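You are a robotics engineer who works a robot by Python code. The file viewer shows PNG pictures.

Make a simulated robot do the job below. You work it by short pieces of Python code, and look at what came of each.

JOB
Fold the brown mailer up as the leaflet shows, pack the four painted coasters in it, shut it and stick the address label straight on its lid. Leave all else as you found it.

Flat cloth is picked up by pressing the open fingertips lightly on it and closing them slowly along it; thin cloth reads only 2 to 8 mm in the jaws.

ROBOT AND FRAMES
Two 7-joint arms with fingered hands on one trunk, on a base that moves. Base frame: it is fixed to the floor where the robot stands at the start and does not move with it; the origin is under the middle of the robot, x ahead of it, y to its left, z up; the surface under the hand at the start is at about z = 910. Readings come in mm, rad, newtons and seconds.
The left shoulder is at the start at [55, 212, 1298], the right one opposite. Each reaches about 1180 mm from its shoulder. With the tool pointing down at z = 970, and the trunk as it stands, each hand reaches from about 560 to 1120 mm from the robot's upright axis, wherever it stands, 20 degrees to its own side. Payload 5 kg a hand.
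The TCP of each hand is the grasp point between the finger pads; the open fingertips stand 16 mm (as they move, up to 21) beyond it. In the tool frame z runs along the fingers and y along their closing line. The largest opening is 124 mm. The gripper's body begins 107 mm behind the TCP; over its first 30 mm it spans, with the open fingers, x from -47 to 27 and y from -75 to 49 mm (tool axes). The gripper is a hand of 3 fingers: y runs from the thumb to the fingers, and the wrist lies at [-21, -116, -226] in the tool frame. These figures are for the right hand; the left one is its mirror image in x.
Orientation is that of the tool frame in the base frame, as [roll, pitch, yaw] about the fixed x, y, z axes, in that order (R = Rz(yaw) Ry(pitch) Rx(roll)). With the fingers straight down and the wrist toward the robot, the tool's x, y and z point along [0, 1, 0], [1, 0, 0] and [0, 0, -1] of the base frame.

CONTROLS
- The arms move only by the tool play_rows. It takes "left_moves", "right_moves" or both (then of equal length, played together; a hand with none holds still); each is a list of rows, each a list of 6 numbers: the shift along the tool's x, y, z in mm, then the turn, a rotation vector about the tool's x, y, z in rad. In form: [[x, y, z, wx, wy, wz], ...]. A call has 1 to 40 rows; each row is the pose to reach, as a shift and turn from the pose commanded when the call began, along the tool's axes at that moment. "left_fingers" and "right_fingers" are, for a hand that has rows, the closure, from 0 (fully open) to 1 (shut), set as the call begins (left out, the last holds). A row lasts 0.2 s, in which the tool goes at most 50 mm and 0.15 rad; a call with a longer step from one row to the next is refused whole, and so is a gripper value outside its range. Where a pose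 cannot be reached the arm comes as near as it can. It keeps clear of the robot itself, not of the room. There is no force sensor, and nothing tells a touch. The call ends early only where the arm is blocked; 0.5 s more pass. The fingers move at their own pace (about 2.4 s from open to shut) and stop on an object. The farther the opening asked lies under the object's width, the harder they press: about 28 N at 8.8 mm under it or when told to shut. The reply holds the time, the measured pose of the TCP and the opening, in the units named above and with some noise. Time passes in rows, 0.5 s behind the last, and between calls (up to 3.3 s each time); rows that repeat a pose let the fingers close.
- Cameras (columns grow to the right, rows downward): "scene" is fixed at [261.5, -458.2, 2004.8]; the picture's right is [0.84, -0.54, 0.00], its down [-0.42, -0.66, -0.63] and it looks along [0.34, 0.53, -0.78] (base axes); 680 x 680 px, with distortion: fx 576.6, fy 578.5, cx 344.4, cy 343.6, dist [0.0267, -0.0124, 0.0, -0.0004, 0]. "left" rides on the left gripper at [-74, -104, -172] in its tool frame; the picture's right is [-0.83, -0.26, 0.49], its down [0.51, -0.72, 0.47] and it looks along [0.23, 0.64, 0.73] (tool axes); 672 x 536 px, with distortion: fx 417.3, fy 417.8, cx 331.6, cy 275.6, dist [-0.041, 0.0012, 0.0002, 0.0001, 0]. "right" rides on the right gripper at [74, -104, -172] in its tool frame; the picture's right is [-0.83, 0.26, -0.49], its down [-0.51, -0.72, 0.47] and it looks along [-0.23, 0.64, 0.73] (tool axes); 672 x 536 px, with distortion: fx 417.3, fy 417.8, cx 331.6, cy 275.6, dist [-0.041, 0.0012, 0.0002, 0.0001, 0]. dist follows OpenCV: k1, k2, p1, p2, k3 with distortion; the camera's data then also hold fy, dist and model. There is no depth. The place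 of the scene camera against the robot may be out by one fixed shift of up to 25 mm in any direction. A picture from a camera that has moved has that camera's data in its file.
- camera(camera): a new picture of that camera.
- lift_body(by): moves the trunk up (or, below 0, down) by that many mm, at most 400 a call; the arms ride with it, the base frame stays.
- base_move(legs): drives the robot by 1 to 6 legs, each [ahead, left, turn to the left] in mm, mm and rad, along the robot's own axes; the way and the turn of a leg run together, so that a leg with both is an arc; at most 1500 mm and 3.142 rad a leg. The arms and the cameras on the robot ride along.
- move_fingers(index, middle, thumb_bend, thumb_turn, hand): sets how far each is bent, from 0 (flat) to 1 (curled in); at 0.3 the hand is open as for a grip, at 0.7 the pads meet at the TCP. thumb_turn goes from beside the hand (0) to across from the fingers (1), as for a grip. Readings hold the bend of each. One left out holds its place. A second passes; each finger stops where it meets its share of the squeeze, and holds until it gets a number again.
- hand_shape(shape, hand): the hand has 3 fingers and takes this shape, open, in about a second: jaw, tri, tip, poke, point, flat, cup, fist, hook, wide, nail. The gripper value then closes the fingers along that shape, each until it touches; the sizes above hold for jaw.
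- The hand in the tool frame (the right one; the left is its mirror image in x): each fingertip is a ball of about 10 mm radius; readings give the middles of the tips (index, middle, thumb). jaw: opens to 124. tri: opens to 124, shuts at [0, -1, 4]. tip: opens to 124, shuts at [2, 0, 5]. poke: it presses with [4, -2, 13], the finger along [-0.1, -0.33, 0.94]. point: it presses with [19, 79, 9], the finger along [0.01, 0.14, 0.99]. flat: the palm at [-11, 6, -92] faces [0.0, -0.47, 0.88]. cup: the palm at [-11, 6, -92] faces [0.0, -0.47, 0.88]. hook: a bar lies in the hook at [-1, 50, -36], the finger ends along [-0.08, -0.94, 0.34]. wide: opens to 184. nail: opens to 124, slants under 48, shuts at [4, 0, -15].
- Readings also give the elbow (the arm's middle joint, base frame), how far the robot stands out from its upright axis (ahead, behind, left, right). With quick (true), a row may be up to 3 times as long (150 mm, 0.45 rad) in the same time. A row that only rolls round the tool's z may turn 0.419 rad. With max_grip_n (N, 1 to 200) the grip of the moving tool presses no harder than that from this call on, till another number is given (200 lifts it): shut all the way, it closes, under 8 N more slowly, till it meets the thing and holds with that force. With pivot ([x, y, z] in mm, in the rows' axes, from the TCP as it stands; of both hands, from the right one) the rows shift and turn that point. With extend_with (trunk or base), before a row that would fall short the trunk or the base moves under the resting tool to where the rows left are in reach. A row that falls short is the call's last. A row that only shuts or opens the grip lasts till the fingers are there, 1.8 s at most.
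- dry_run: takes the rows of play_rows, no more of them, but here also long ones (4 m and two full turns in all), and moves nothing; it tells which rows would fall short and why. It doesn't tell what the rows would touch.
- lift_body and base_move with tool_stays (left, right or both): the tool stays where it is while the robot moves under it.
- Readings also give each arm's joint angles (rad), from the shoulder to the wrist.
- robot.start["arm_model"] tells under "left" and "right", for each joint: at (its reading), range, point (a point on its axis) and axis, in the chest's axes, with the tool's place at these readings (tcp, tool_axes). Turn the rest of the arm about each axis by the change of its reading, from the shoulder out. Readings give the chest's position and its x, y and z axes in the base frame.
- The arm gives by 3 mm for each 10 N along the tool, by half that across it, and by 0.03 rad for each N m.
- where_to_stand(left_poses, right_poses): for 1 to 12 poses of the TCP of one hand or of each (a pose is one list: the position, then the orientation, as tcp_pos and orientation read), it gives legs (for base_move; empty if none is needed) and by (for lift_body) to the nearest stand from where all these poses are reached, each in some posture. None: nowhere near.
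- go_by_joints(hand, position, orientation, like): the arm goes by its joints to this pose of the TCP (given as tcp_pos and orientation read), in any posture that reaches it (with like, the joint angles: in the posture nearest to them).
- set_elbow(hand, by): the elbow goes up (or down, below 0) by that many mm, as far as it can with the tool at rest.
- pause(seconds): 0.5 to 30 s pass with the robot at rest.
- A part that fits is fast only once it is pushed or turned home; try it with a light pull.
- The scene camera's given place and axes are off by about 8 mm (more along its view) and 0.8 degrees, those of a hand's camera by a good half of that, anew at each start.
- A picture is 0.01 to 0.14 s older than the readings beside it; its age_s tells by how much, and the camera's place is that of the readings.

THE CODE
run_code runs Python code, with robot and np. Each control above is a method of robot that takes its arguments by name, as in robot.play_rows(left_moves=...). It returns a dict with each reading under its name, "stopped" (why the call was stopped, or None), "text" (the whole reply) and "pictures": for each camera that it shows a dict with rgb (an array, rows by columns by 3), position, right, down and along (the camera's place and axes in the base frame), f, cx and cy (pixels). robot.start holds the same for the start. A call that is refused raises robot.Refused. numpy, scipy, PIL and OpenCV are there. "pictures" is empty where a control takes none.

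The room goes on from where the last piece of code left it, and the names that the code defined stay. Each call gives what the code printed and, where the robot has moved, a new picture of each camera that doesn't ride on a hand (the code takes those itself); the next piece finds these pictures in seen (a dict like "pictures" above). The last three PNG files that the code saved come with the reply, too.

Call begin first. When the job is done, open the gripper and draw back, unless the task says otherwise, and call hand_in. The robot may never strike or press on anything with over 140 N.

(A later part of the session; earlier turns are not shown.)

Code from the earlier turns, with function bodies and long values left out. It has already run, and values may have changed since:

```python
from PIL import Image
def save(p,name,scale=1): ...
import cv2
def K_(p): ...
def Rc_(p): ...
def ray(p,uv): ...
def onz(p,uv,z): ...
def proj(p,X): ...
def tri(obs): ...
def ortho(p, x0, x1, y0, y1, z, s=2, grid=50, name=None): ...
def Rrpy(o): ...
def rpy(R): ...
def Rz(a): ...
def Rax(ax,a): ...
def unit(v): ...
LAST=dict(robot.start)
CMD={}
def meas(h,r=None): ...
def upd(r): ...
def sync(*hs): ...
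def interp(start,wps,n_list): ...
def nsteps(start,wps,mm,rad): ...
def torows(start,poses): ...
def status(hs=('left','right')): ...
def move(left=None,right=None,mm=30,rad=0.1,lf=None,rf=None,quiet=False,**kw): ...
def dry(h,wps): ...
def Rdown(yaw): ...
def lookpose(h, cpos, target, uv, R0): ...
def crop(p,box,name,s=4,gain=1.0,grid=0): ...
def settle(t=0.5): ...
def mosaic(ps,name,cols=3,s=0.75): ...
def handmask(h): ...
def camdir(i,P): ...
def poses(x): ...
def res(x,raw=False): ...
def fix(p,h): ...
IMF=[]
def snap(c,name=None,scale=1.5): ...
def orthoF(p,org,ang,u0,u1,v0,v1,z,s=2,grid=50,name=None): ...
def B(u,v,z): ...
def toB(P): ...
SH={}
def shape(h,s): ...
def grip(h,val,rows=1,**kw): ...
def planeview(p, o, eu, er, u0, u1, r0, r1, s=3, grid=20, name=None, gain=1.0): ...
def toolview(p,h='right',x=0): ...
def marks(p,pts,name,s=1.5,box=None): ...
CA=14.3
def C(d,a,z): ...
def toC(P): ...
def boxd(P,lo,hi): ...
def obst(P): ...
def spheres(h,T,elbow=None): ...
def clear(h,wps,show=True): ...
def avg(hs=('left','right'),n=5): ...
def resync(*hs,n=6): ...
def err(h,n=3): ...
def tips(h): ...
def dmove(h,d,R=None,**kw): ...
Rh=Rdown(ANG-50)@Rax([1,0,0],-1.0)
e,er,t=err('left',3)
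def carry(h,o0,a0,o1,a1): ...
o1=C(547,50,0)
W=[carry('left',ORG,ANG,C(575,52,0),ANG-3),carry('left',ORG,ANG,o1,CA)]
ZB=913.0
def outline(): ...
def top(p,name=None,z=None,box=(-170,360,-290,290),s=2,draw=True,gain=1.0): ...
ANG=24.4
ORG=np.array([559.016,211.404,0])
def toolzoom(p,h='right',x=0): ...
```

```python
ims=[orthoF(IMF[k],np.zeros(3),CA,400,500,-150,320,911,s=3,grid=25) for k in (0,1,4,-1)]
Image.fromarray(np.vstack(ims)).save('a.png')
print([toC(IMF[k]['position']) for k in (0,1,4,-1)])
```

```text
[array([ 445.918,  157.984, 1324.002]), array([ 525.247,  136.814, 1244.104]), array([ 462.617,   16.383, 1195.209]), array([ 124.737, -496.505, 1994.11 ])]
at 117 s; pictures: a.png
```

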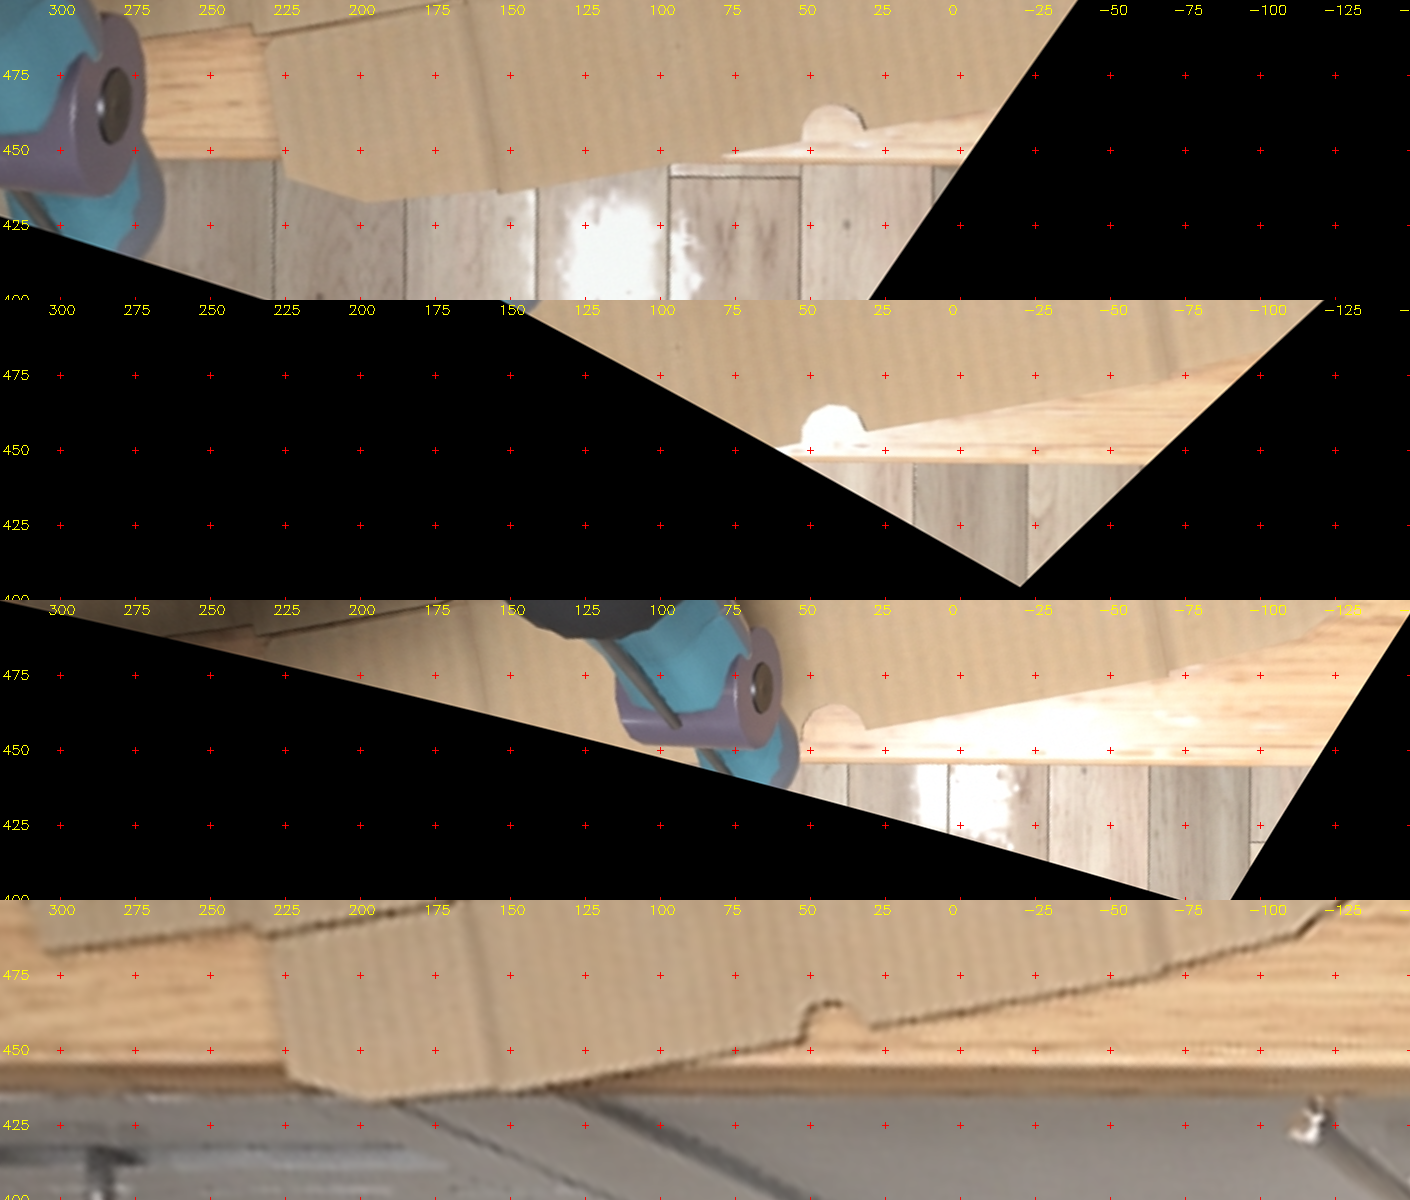

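```python
ORG=ORG+Rz(ANG)@[-1.5,0,0]
def at(P,R,tp): return (np.array(P,float)-R@np.array(tp,float),R)
R1=Rdown(ANG-40)@Rax([1,0,0],-10)
tp=np.array(LAST['left_fingertips']); print(tp,(R1@tp.T)[2])
TH=np.array([0,-72,2.])
move(left=[at(B(-30,40,945),R1,TH),at(B(-30,40,926),R1,TH)],mm=15,quiet=True)
move(left=at(B(-30,40,920),R1,TH),mm=3)
print(LAST['left_fingertips'])
dmove('left',Rz(ANG)@[-15,0,0],mm=3)
print(LAST['left_fingertips'])
top(snap('scene'),'a.png');
```

```text
[[ -9.3  71.1   3.6]
 [ 14.4  72.    4.3]
 [ -0.2 -72.5   1.8]] [  8.801   8.268 -14.362]
left pos [582.3 216.3 936.9] err [0.5 0.5 2.4] rot [ 0.004  0.005 -0.002] w 118.4 elb [71.3, 514.2, 1094.5] q [ 1.42  0.55 -1.16  1.66  0.8  -0.96  0.45]
[[-9.3, 71.1, 3.6], [15.1, 71.3, 3.7], [-0.2, -72.5, 1.8]]
left pos [569.2 212.5 936.7] err [1.1 2.9 2.2] rot [ 0.008  0.011 -0.005] w 115.3 elb [64.3, 518.0, 1091.4] q [ 1.4   0.56 -1.16  1.7   0.79 -0.98  0.47]
[[-9.3, 71.1, 3.6], [15.1, 71.3, 3.7], [-1.8, -72.3, 2.2]]
at 121 s; pictures: scene, a.png
```

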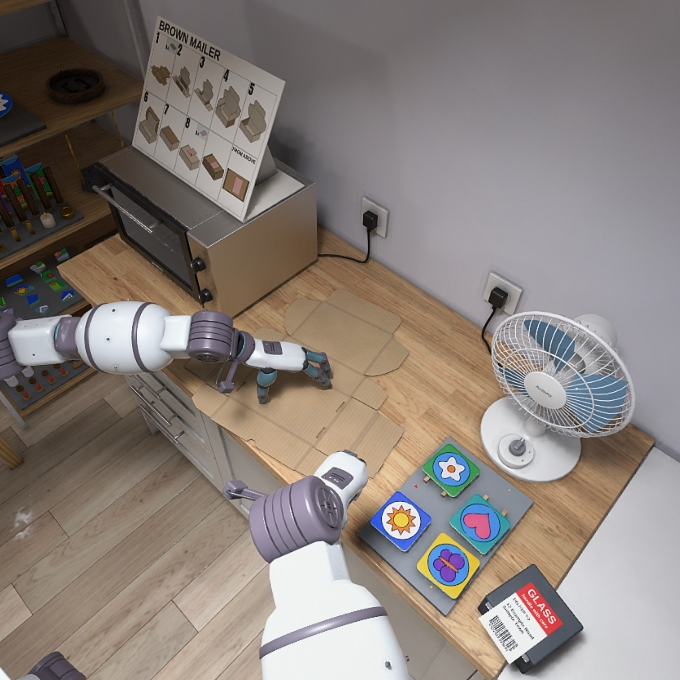

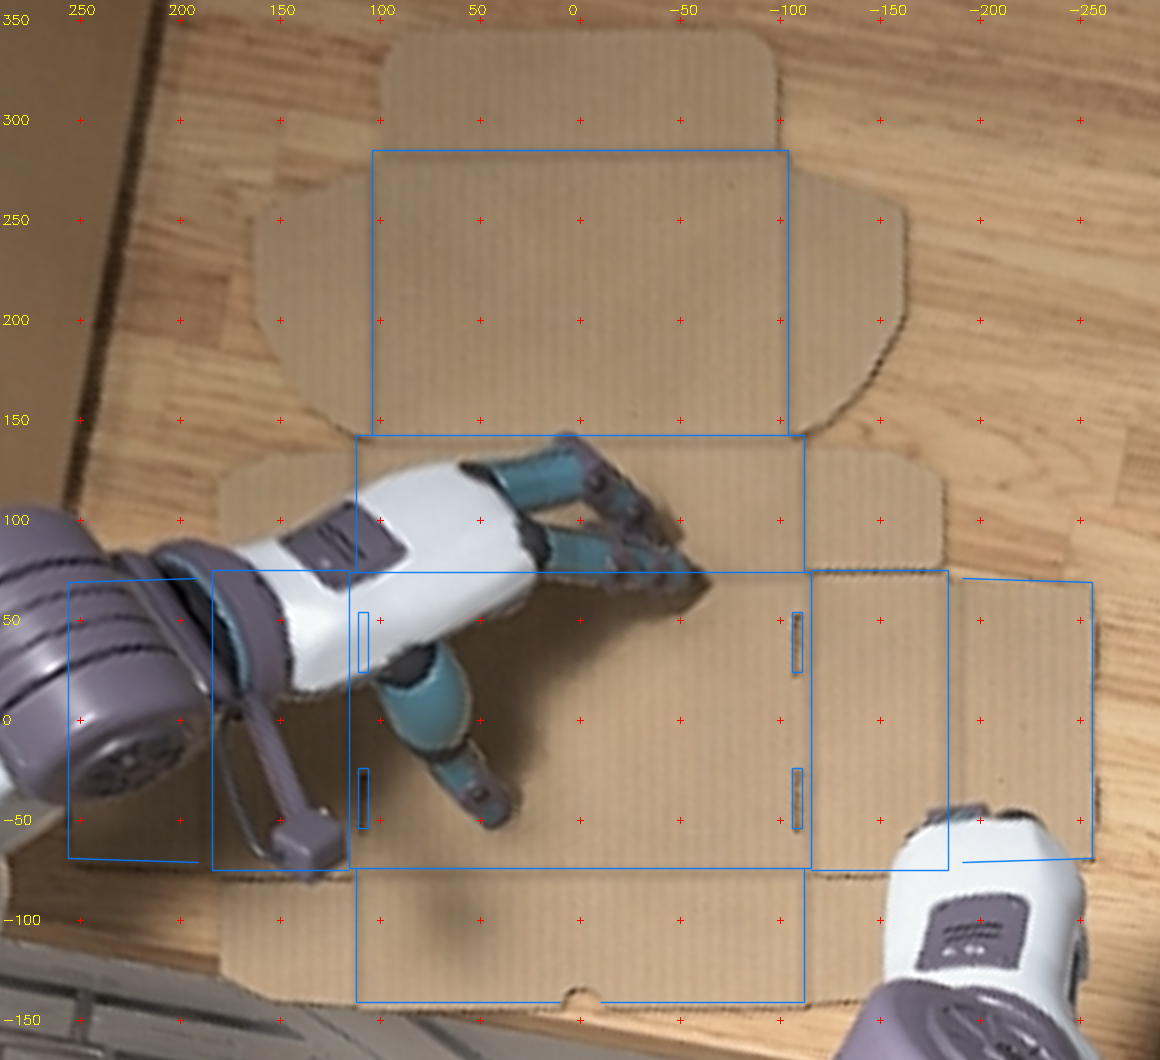

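```python
def Rt(yaw,th,roll=0): return Rdown(ANG+yaw)@Rax([1,0,0],-th)@Rax([0,0,1],roll)
dmove('left',[0,0,60],mm=20,quiet=True)
W=[at(B(-220,170,1020),Rt(-20,40),TH),at(B(-200,160,940),Rt(-10,75),TH),at(B(-170,155,890),Rt(-10,80),TH)]
clear('left',W); dry('left',W); move(left=W)
shape('right','jaw'); grip('right',0.35,rows=4)
W=[(B(-20,-120,1050),Rt(45,0)),(B(35,-55,945),Rt(45,1))]
clear('right',W); dry('right',W); move(right=W)
resync(n=4)
print(toB(tips('right')),toB(tips('left')),toC(tips('left')))
snap('left','a'); snap('right','b');
```

```text
clear left {'oven': (158, 0), 'leaf': (250, 0), 'fan': (335, 5), 'counter': (104, 6), 'mat': (325, 5), 'wall': (416, 5), 'other': 283}
6 every row is in reach
left fingertips at the last pose, as now bent (base frame): [[367.0, 280.0, 1030.0], [362.0, 304.0, 1031.0], [339.0, 283.0, 889.0]]
left pos [350.4 283.4 961.8] err [ 1.4 -0.9  0.5] rot [ 0.001 -0.002 -0.006] w 117.9 elb [-240.8, 502.6, 943.6] q [ 0.53  0.79 -0.95  2.09 -1.61 -1.04  1.97]
jaw [[9.2, 70.1, 3.7], [-15.2, 61.1, 6.4], [2.0, -67.2, 3.8]] [0.3, 0.37, 0.32, 0.96] 114.2 None
grip 0.35 [[8.3, 49.6, 4.7], [-14.9, 50.1, 5.5], [-0.6, -50.7, 4.1]] [0.44, 0.44, 0.44, 0.99] 81.3 None
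clear right {'oven': (263, 5), 'leaf': (283, 5), 'fan': (168, 0), 'counter': (102, 6), 'mat': (173, 9), 'wall': (349, 5), 'other': 260}
5 right hand would fall short: row 3, 4, 5 (row 3: joint 7 at its end (1 is at the shoulder); short by 31.0 mm and 0.087 rad; another posture of the arm reaches the last pose; with extend_with the robot looks for a place from which the rows are in reach)
right fingertips at the last pose, as now bent (base frame): [[621.0, 225.0, 942.0], [642.0, 218.0, 942.0], [593.0, 129.0, 941.0]]
right pos [ 571.7   69.9 1057.8] err [ -40.5 -105.3  112.8] rot [-0.014  0.009 -0.083] w 81.4 elb [358.4, -449.0, 1300.6] q [ 1.97  0.92 -1.63  1.8  -1.64  0.89 -3.01]
resync left [ 0.3  0.4 -1.2] [-0.     0.001 -0.003]
resync right [ -40.2 -105.1  112.5] [-0.013  0.009 -0.083]
[[ -12.5    -95.784 1052.954]
 [   2.869 -113.167 1052.085]
 [ -83.312 -167.373 1053.267]] [[-145.112  141.281 1029.384]
 [-140.669  165.274 1029.564]
 [-169.002  154.816  887.629]] [[ 424.795  180.158 1029.384]
 [ 424.962  204.558 1029.564]
 [ 398.902  189.294  887.629]]
at 137 s; pictures: scene, a.png, b.png
```

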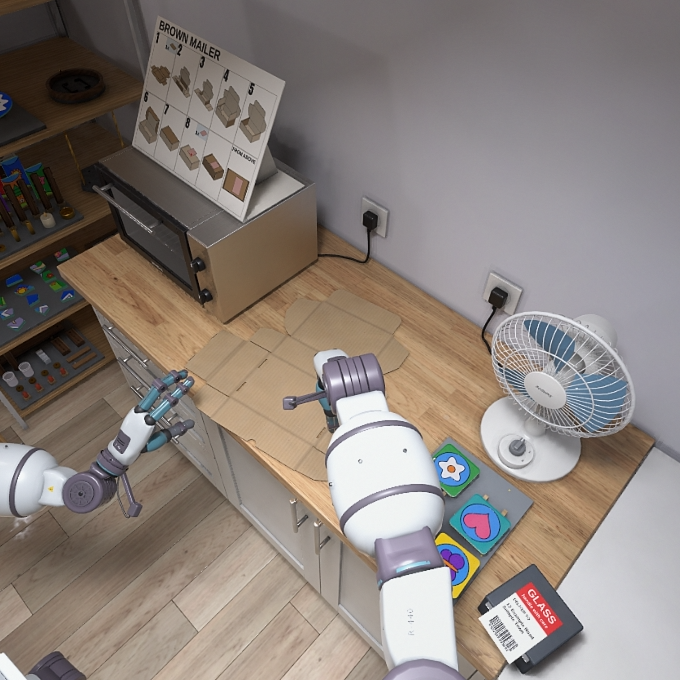

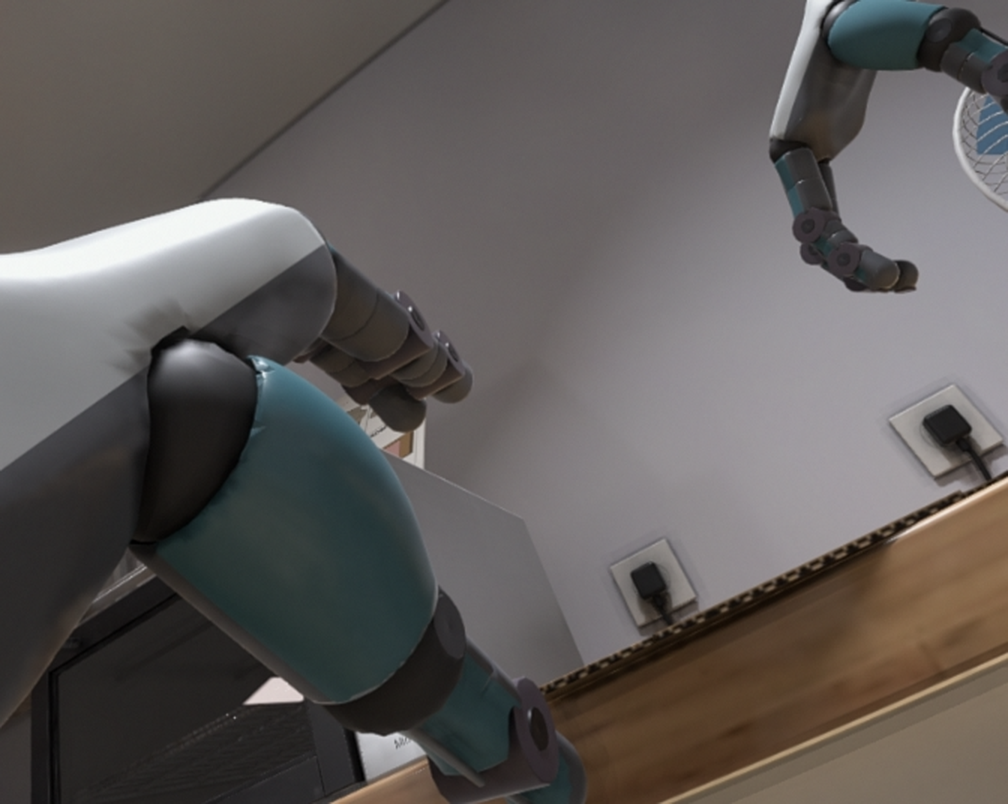

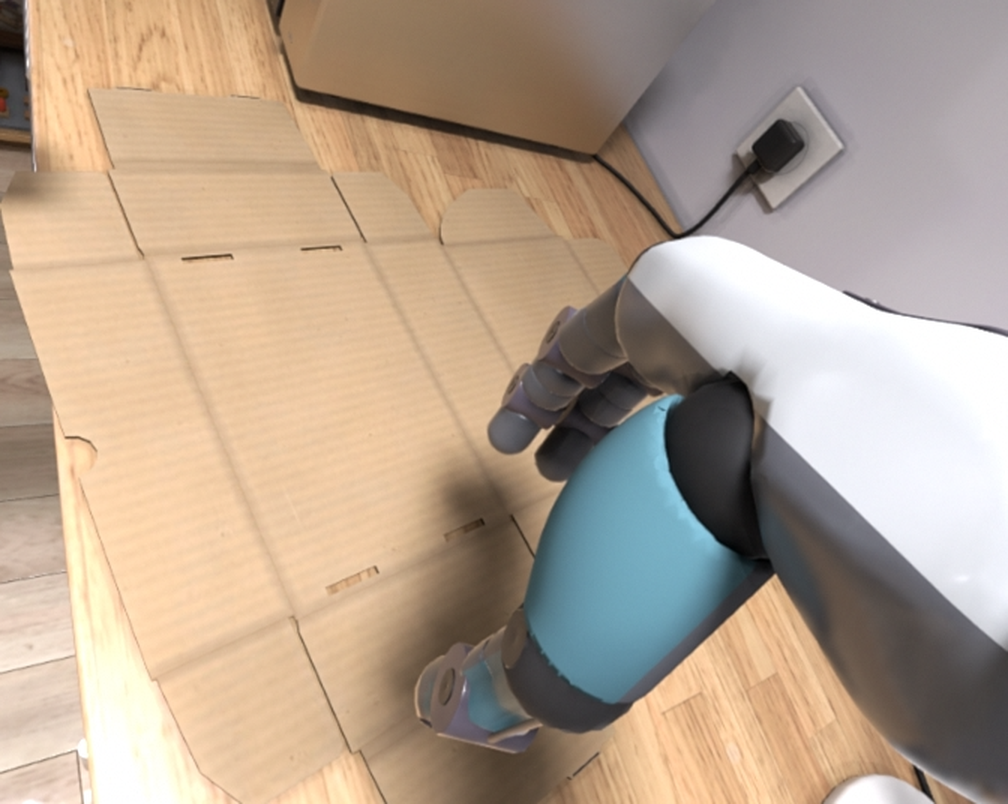

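```python
def move(left=None,right=None,mm=30,rad=0.1,lf=None,rf=None,quiet=False,test=True,chk=True,minc=8,**kw):
    W={h:(w if isinstance(w,list) else [w]) for h,w in (('left',left),('right',right)) if w is not None}
    if chk:
        for h in W:
            c=clear(h,W[h],show=False)
            bad={k:v for k,v in c.items() if (v if k=='other' else v[0])<(minc if k!='other' or len(W)==1 else -999)}
            if bad: print('CLEARANCE',h,c); raise RuntimeError('clearance')
    NS={h:nsteps(CMD[h],W[h],mm,rad) for h in W}
    if len(W)==2:
        assert len(W['left'])==len(W['right'])
        n=[max(a,b) for a,b in zip(NS['left'],NS['right'])]; NS={h:n for h in W}
    P={h:interp(CMD[h],W[h],NS[h]) for h in W}
    N=len(next(iter(P.values())))
    if test:
        k=int(np.ceil(N/39)); ii=sorted(set(list(range(k-1,N,k))+[N-1]))
        r=robot.dry_run(**{h+'_moves':torows(CMD[h],[P[h][i] for i in ii]) for h in W})
        if 'every row is in reach' not in r['text']: print('DRY',len(ii),r['text']); raise RuntimeError('dry run')
    for i in range(0,N,40):
        a=dict(kw)
        for h in W: a[h+'_moves']=torows(CMD[h],P[h][i:i+40])
        if i==0:
            if lf is not None: a['left_fingers']=lf
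            if rf is not None: a['right_fingers']=rf
        r=upd(robot.play_rows(**a))
        first=r['text'].split('time_s')[0].strip()
        far=any(np.linalg.norm(meas(h)[0]-P[h][min(N,i+40)-1][0])>20 for h in W)
        if r['stopped'] or far or 'short' in first:
            print('STOPPED',r['stopped'],'|',first)
            for h in W: print(h,'target',P[h][min(N,i+40)-1][0])
            sync(*W); status(W); raise RuntimeError('stopped')
        for h in W: CMD[h]=P[h][min(N,i+40)-1]
    if not quiet: print(first,end=' '); status(W)
    return r
def gbj(h,T,like=None):
    a=dict(hand=h,position=[float(x) for x in T[0]],orientation=[float(x) for x in rpy(T[1])])
    if like is not None: a['like']=[float(x) for x in like]
    r=upd(robot.go_by_joints(**a)); print(r['text'].split('time_s')[0],r['stopped']); CMD[h]=(np.array(T[0],float),T[1]); status([h]); return r
T=(C(420,-280,1230),Rt(10,10))
move(right=T)
q=np.array(LAST['right_joint angles']); q[4]+=np.pi; q[5]*=-1; q[6]+=np.pi
gbj('right',T,q);
```

```text
right pos [ 473.9 -170.1 1234.2] err [-2.2 -2.5  4.2] rot [-0.002 -0.    -0.003] w 81.4 elb [155.5, -645.4, 1310.7] q [ 2.18  1.52 -1.44  2.29 -1.76  1.13 -2.55]
 None
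right pos [ 475.6 -169.  1229.3] err [-0.5 -1.4 -0.7] rot [ 0.001 -0.     0.002] w 81.7 elb [158.1, -648.1, 1316.7] q [ 2.24  1.52 -1.52  2.29  1.37 -1.12  0.6 ]
at 146 s; pictures: scene
```

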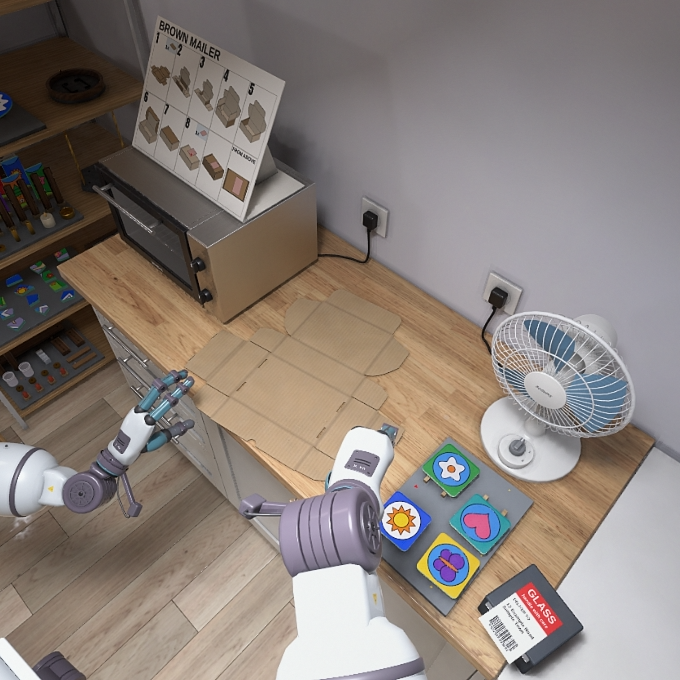

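```python
move(right=[(B(-20,-120,1050),Rt(45,0)),(B(35,-55,945),Rt(45,0))])
resync('right',n=4)
for z in [933,930,928,926]:
    move(right=(B(35,-55,z),Rt(45,0)),quiet=True,mm=5,test=False)
    e,er,t=err('right',2); print(z,e.round(1),er.round(3),t.round(1).tolist())
    if e[2]>2.5: break
TH=np.array(LAST['left_fingertips'][2])
RL=Rt(-10,80)
move(left=[at(C(434,190,893),RL,TH)],mm=10)
print(toC(tips('left')[2]),LAST['left_fingertips'])
move(left=[at(C(434,190,912),RL,TH),at(C(436,190,922),RL,TH)],mm=4)
print(toC(tips('left')[2]),LAST['left_fingertips'])
snap('left','a'); snap('right','b');
```

```text
right pos [611.7 172.8 943.8] err [-0.5 -2.4 -1.2] rot [-0.001  0.005  0.003] w 81.7 elb [403.2, -334.8, 1249.5] q [ 1.84  0.66 -1.68  1.5   1.51 -0.75 -0.02]
resync right [-0.2 -2.1 -1.4] [-0.001  0.005  0.003]
933 [0.5 0.  1.1] [ 0.002 -0.008  0.002] [[7.4, 51.1, 5.1], [-14.9, 50.1, 5.5], [-0.6, -50.7, 4.1]]
930 [0.  1.7 0.5] [ 0.002 -0.008  0.002] [[7.4, 51.1, 5.1], [-14.9, 50.1, 5.5], [-0.6, -50.7, 4.1]]
928 [0.6 1.3 1.1] [ 0.002 -0.008  0.002] [[7.4, 51.1, 5.1], [-14.9, 50.1, 5.5], [-0.6, -50.7, 4.1]]
926 [0.1 3.5 3.1] [ 0.003 -0.009  0.002] [[8.0, 50.8, 5.2], [-15.0, 50.0, 5.4], [-0.3, -51.8, 3.8]]
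 left pos [382.5 294.6 963.5] err [-0.7  0.6 -1.9] rot [-0.     0.002  0.004] w 117.9 elb [-220.9, 501.5, 937.0] q [ 0.58  0.76 -0.93  2.05 -1.57 -1.    1.96]
[433.376 190.738 891.139] [[-9.3, 71.1, 3.6], [15.1, 71.3, 3.7], [-0.2, -73.0, 2.8]]
 left pos [385.  295.8 994.9] err [-0.1  1.3  0.5] rot [0.001 0.001 0.001] w 113.2 elb [-218.8, 507.6, 949.3] q [ 0.6   0.77 -0.92  2.1  -1.51 -0.99  1.91]
[434.143 190.478 925.426] [[-9.3, 71.1, 3.6], [15.1, 71.3, 3.7], [-1.1, -70.5, 0.3]]
at 163 s; pictures: scene, a.png, b.png
```

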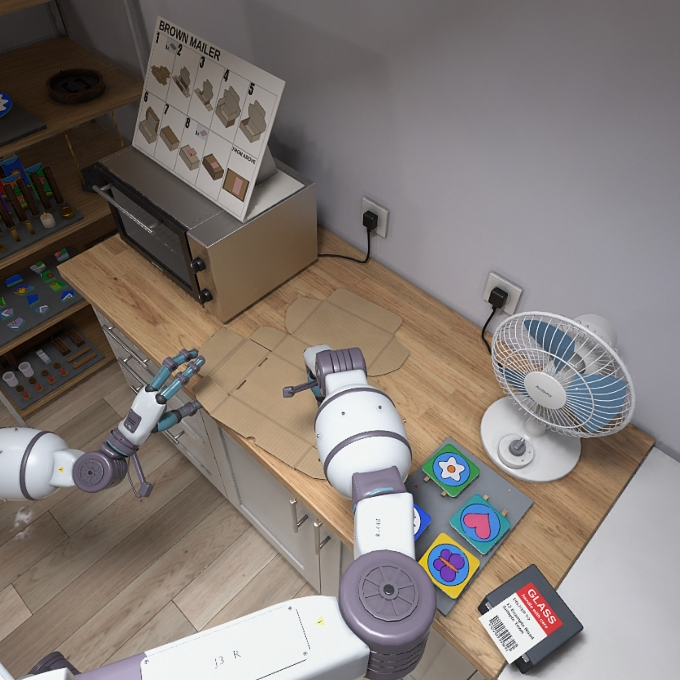

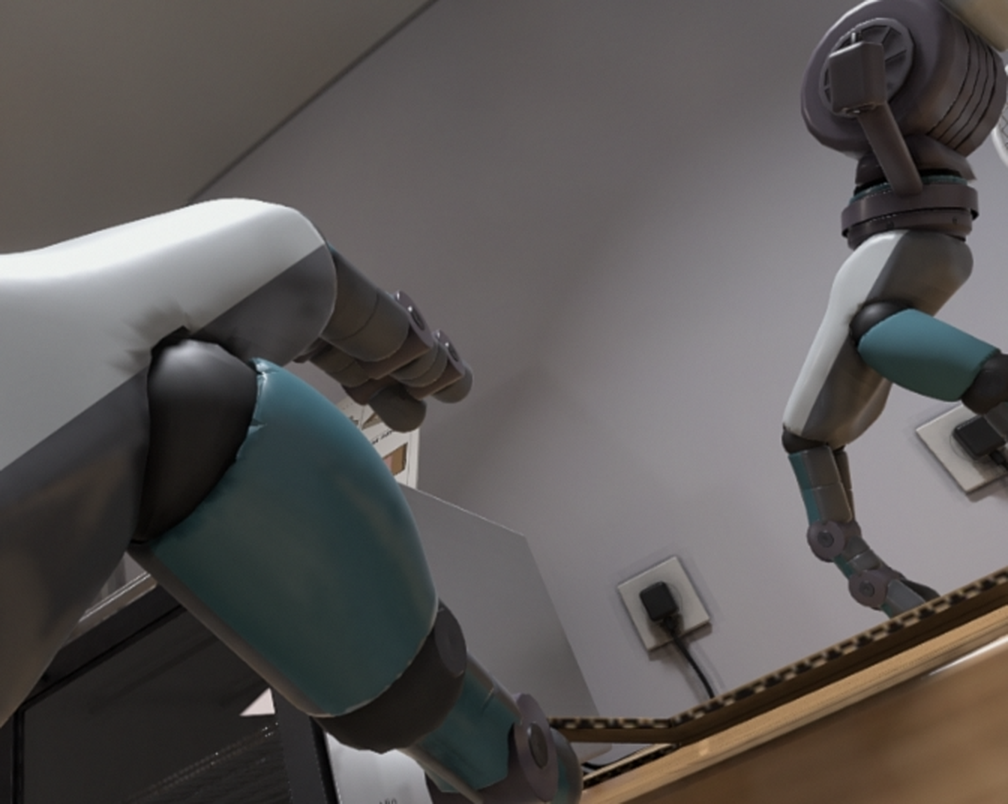

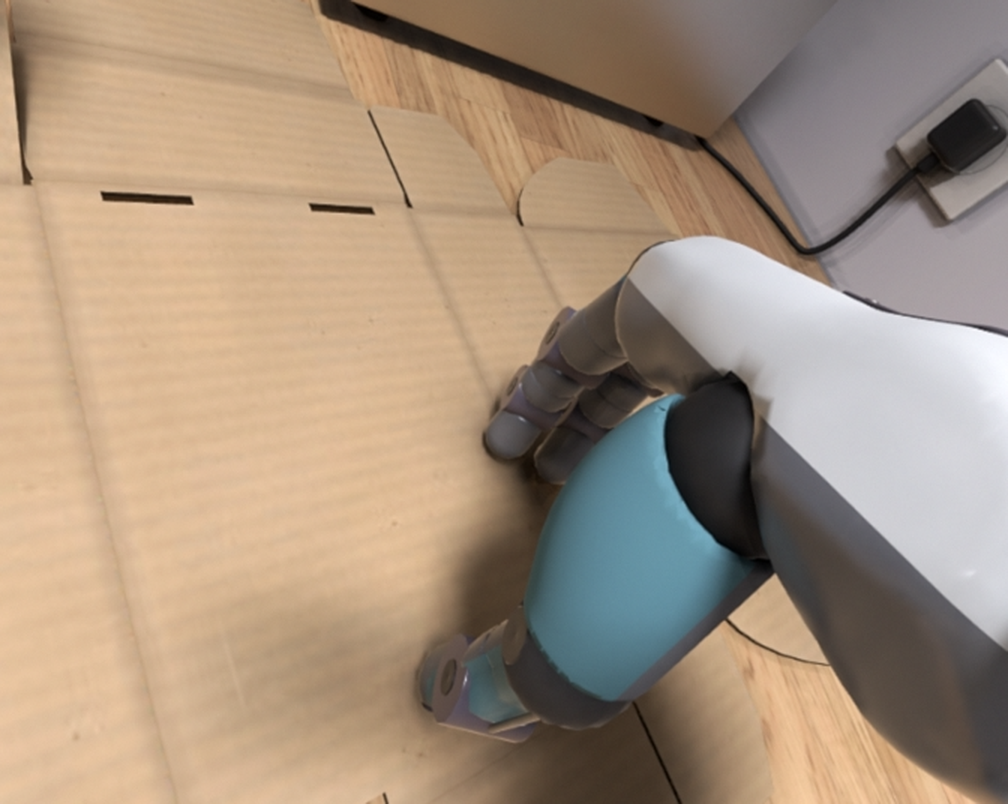

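```python
print(toB(tips('left')[2]))
move(left=[at(B(-123,147,922),RL,TH)],mm=3)
snap('left','a')
move(left=[at(B(-123,125,922),RL,TH),at(B(-123,100,922),RL,TH)],mm=4)
print(toB(tips('left')[2]),LAST['left_fingertips'])
snap('left','b'); snap('right','c');
```

```text
[-134.1    149.802  925.426]
 left pos [393.2 298.2 995. ] err [-1.3  1.7  0.6] rot [ 0.002  0.001 -0.001] w 113.3 elb [-212.5, 505.8, 945.0] q [ 0.61  0.76 -0.92  2.09 -1.5  -0.98  1.91]
 left pos [411.6 252.3 995.9] err [-2.3 -1.4  1.5] rot [0.002 0.003 0.001] w 112.4 elb [-185.6, 477.0, 920.5] q [ 0.64  0.66 -0.95  2.06 -1.5  -0.98  1.82]
[-125.48    99.836  927.146] [[-9.3, 71.1, 3.6], [15.1, 71.3, 3.7], [-0.2, -69.4, 2.5]]
at 170 s; pictures: scene, a.png, b.png, c.png
```

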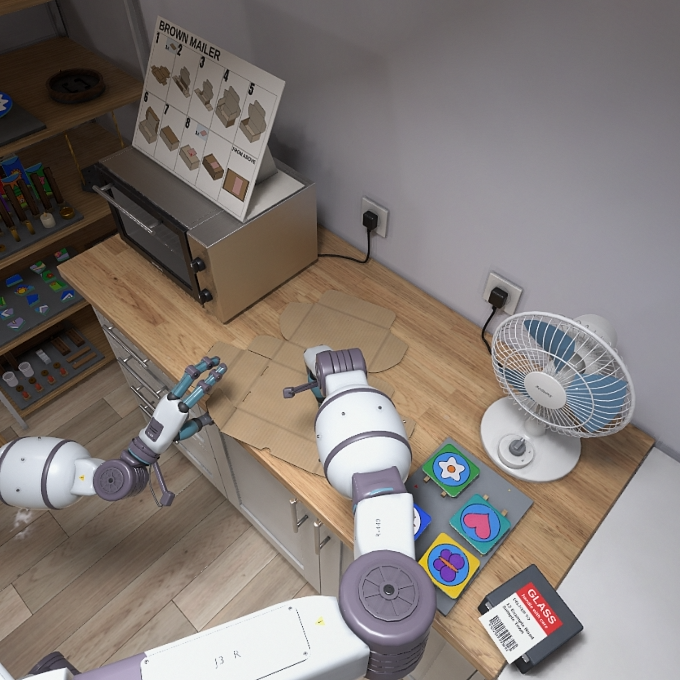

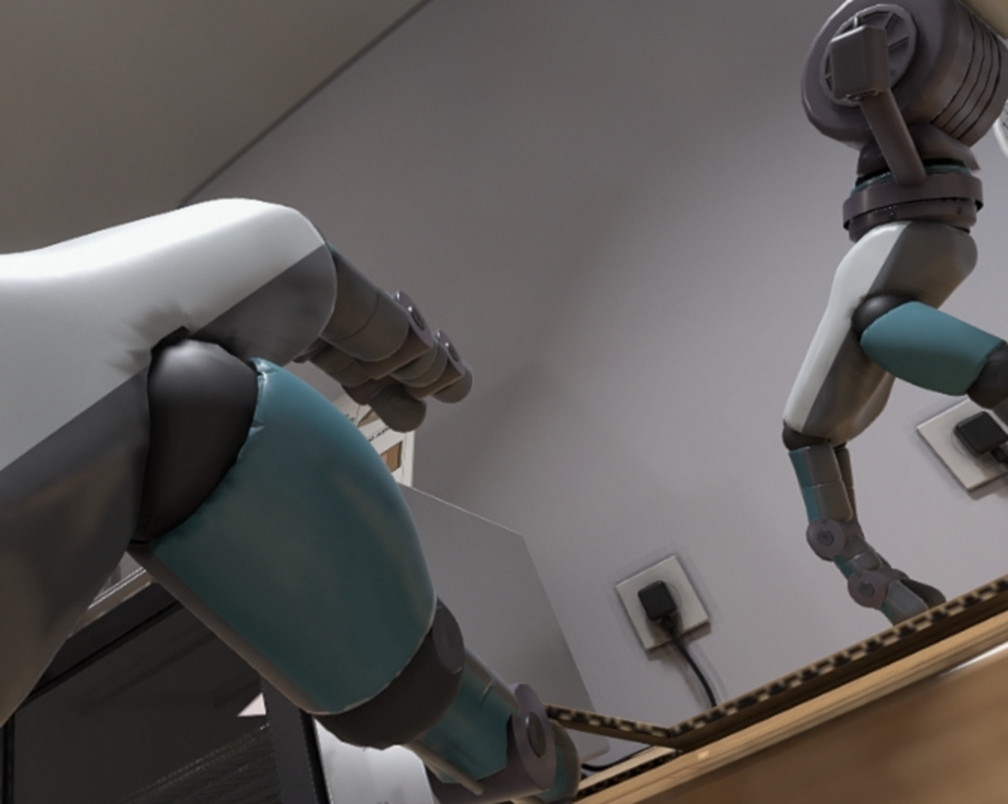

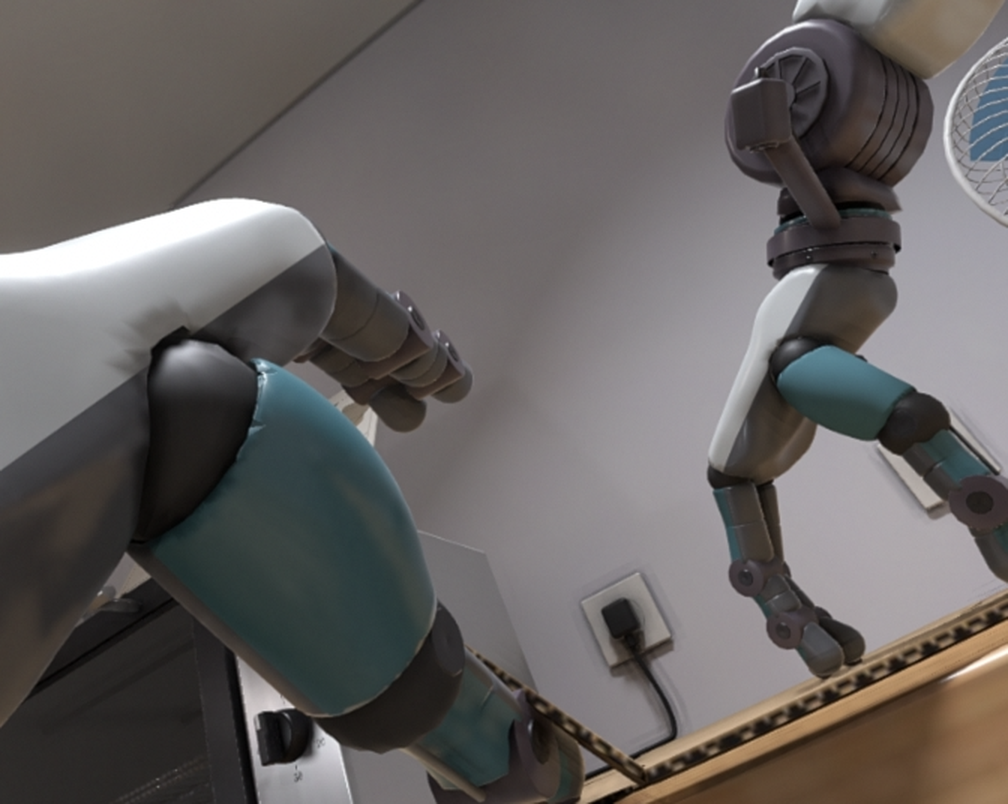

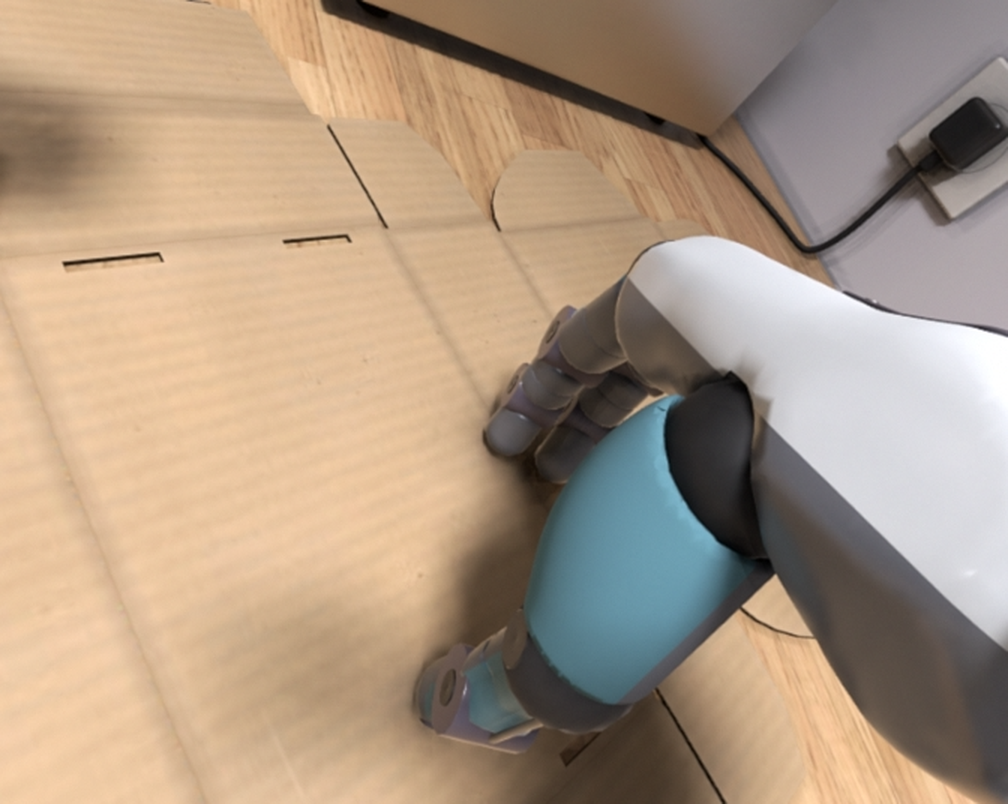

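```python
crop(snap('scene'),(160,300,320,480),'c.png',6)
move(left=[at(B(-125,135,924),RL,TH),at(B(-170,140,930),RL,TH)],mm=6)
snap('left','a')
top(snap('scene'),'b.png');
```

```text
left pos [ 353.1  271.2 1004.3] err [-1.5  0.5  1.9] rot [ 0.001  0.002 -0.001] w 119.0 elb [-232.1, 503.6, 943.1] q [ 0.55  0.78 -0.93  2.18 -1.52 -1.02  1.84]
at 176 s; pictures: scene, c.png, a.png, b.png
```

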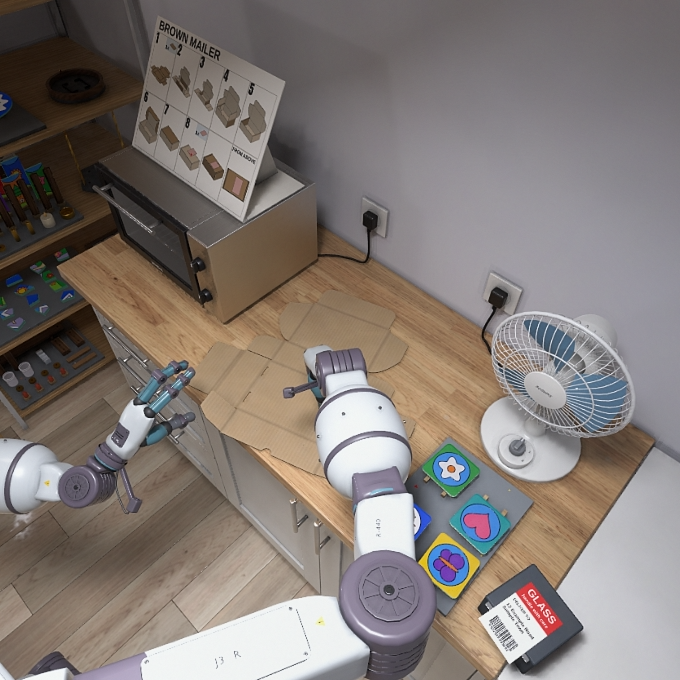

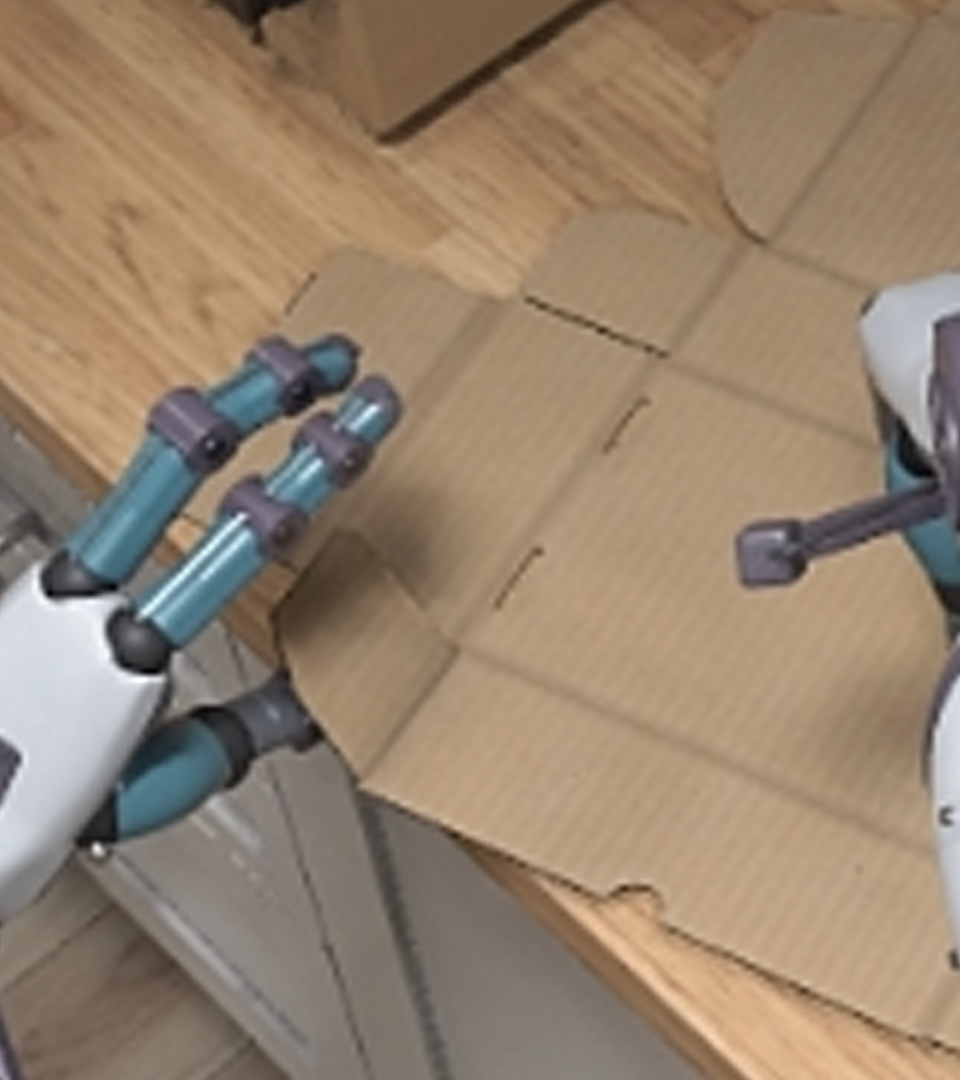

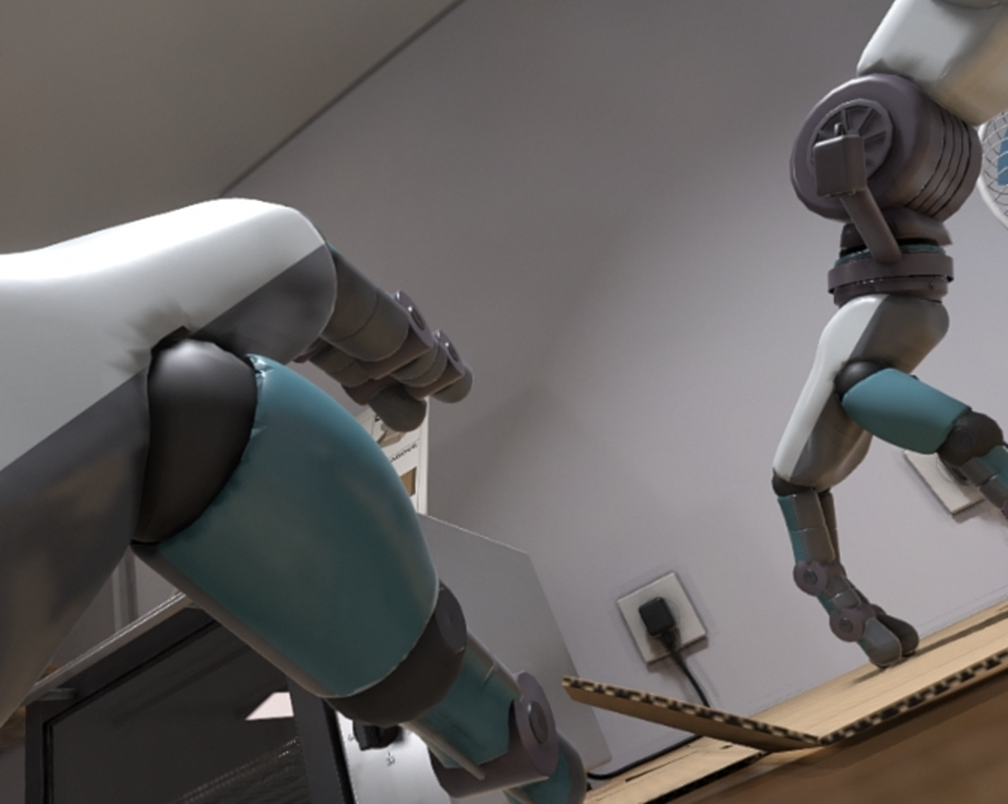

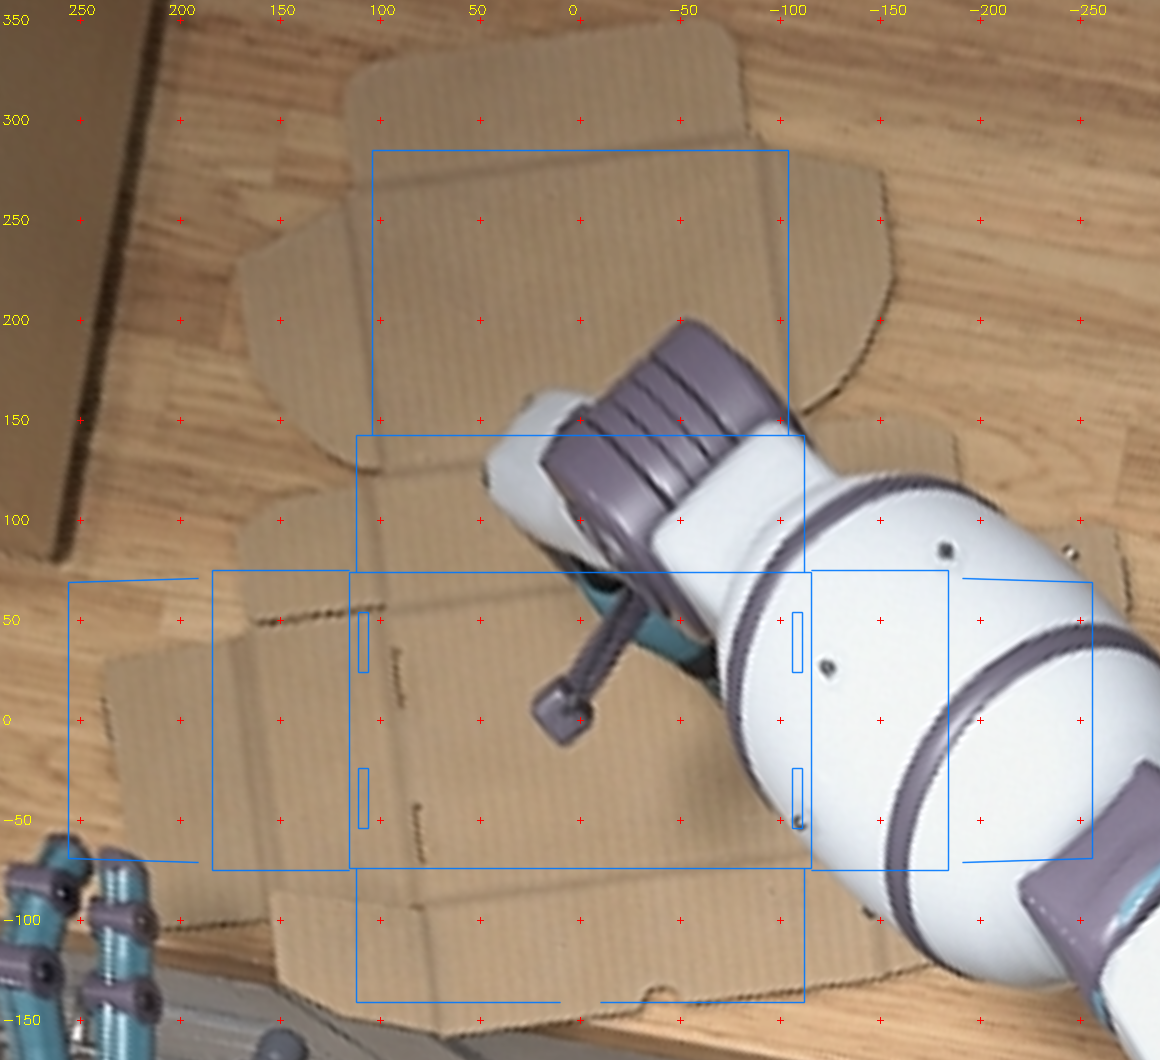

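```python
def repose(du,dv,da):
    global ORG,ANG
    ORG=B(du,dv,0); ANG=ANG+da; print('ORG',ORG,toC(ORG),'ANG',ANG)
repose(-3.6,-22,7.3)
print(toC([B(-141,112,0),B(-141,90,0),B(-141,70,0),B(70,-259,0),B(-70,-259,0)]))
dmove('right',[0,0,20],mm=10,quiet=True)
grip('right',0.0,rows=3)
move(right=(B(22,-25,945),Rt(62,1)))
print(toB(tips('right')))
for z in [930,927,924,922]:
    move(right=(B(22,-25,z),Rt(62,1)),quiet=True,mm=5,test=False)
    e,er,t=err('right',2); print(z,e.round(1),er.round(3),t.round(1).tolist())
    if e[2]>4: break
top(snap('scene'),'b.png');
```

```text
ORG [563.46  189.262   0.   ] [592.749  44.224   0.   ] ANG 31.7
[[ 424.709  108.934    0.   ]
 [ 431.287   87.941    0.   ]
 [ 437.268   68.856    0.   ]
 [ 736.997 -181.991    0.   ]
 [ 603.404 -223.857    0.   ]]
grip 0.0 [[9.2, 68.0, 5.3], [-16.3, 70.8, 5.3], [-0.2, -72.7, 2.0]] [0.31, 0.3, 0.34, 0.97] 117.6 None
 right pos [593.8 181.9 946.2] err [-1.5  2.3  1.2] rot [ 0.003 -0.006  0.003] w 117.6 elb [402.8, -315.7, 1224.7] q [ 1.77  0.62 -1.56  1.4   1.84 -0.89 -0.67]
[[ 45.616  42.293 942.178]
 [ 69.473  32.866 942.386]
 [-11.772 -86.556 942.777]]
930 [0.1 2.5 1.5] [ 0.002 -0.006  0.   ] [[9.2, 68.0, 5.3], [-16.3, 70.8, 5.3], [-0.2, -72.7, 2.0]]
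927 [0.4 1.8 1.7] [ 0.002 -0.006  0.   ] [[9.2, 68.0, 5.3], [-16.3, 70.8, 5.3], [-0.2, -72.7, 2.0]]
924 [-0.2  1.7  2.9] [ 0.006 -0.006  0.001] [[9.2, 68.0, 5.3], [-16.2, 71.6, 5.2], [-0.4, -72.4, 2.1]]
922 [0.5 1.4 4.5] [ 0.006 -0.008  0.001] [[9.2, 68.0, 5.3], [-15.8, 72.4, 4.8], [1.1, -67.6, 2.0]]
at 191 s; pictures: scene, b.png
```

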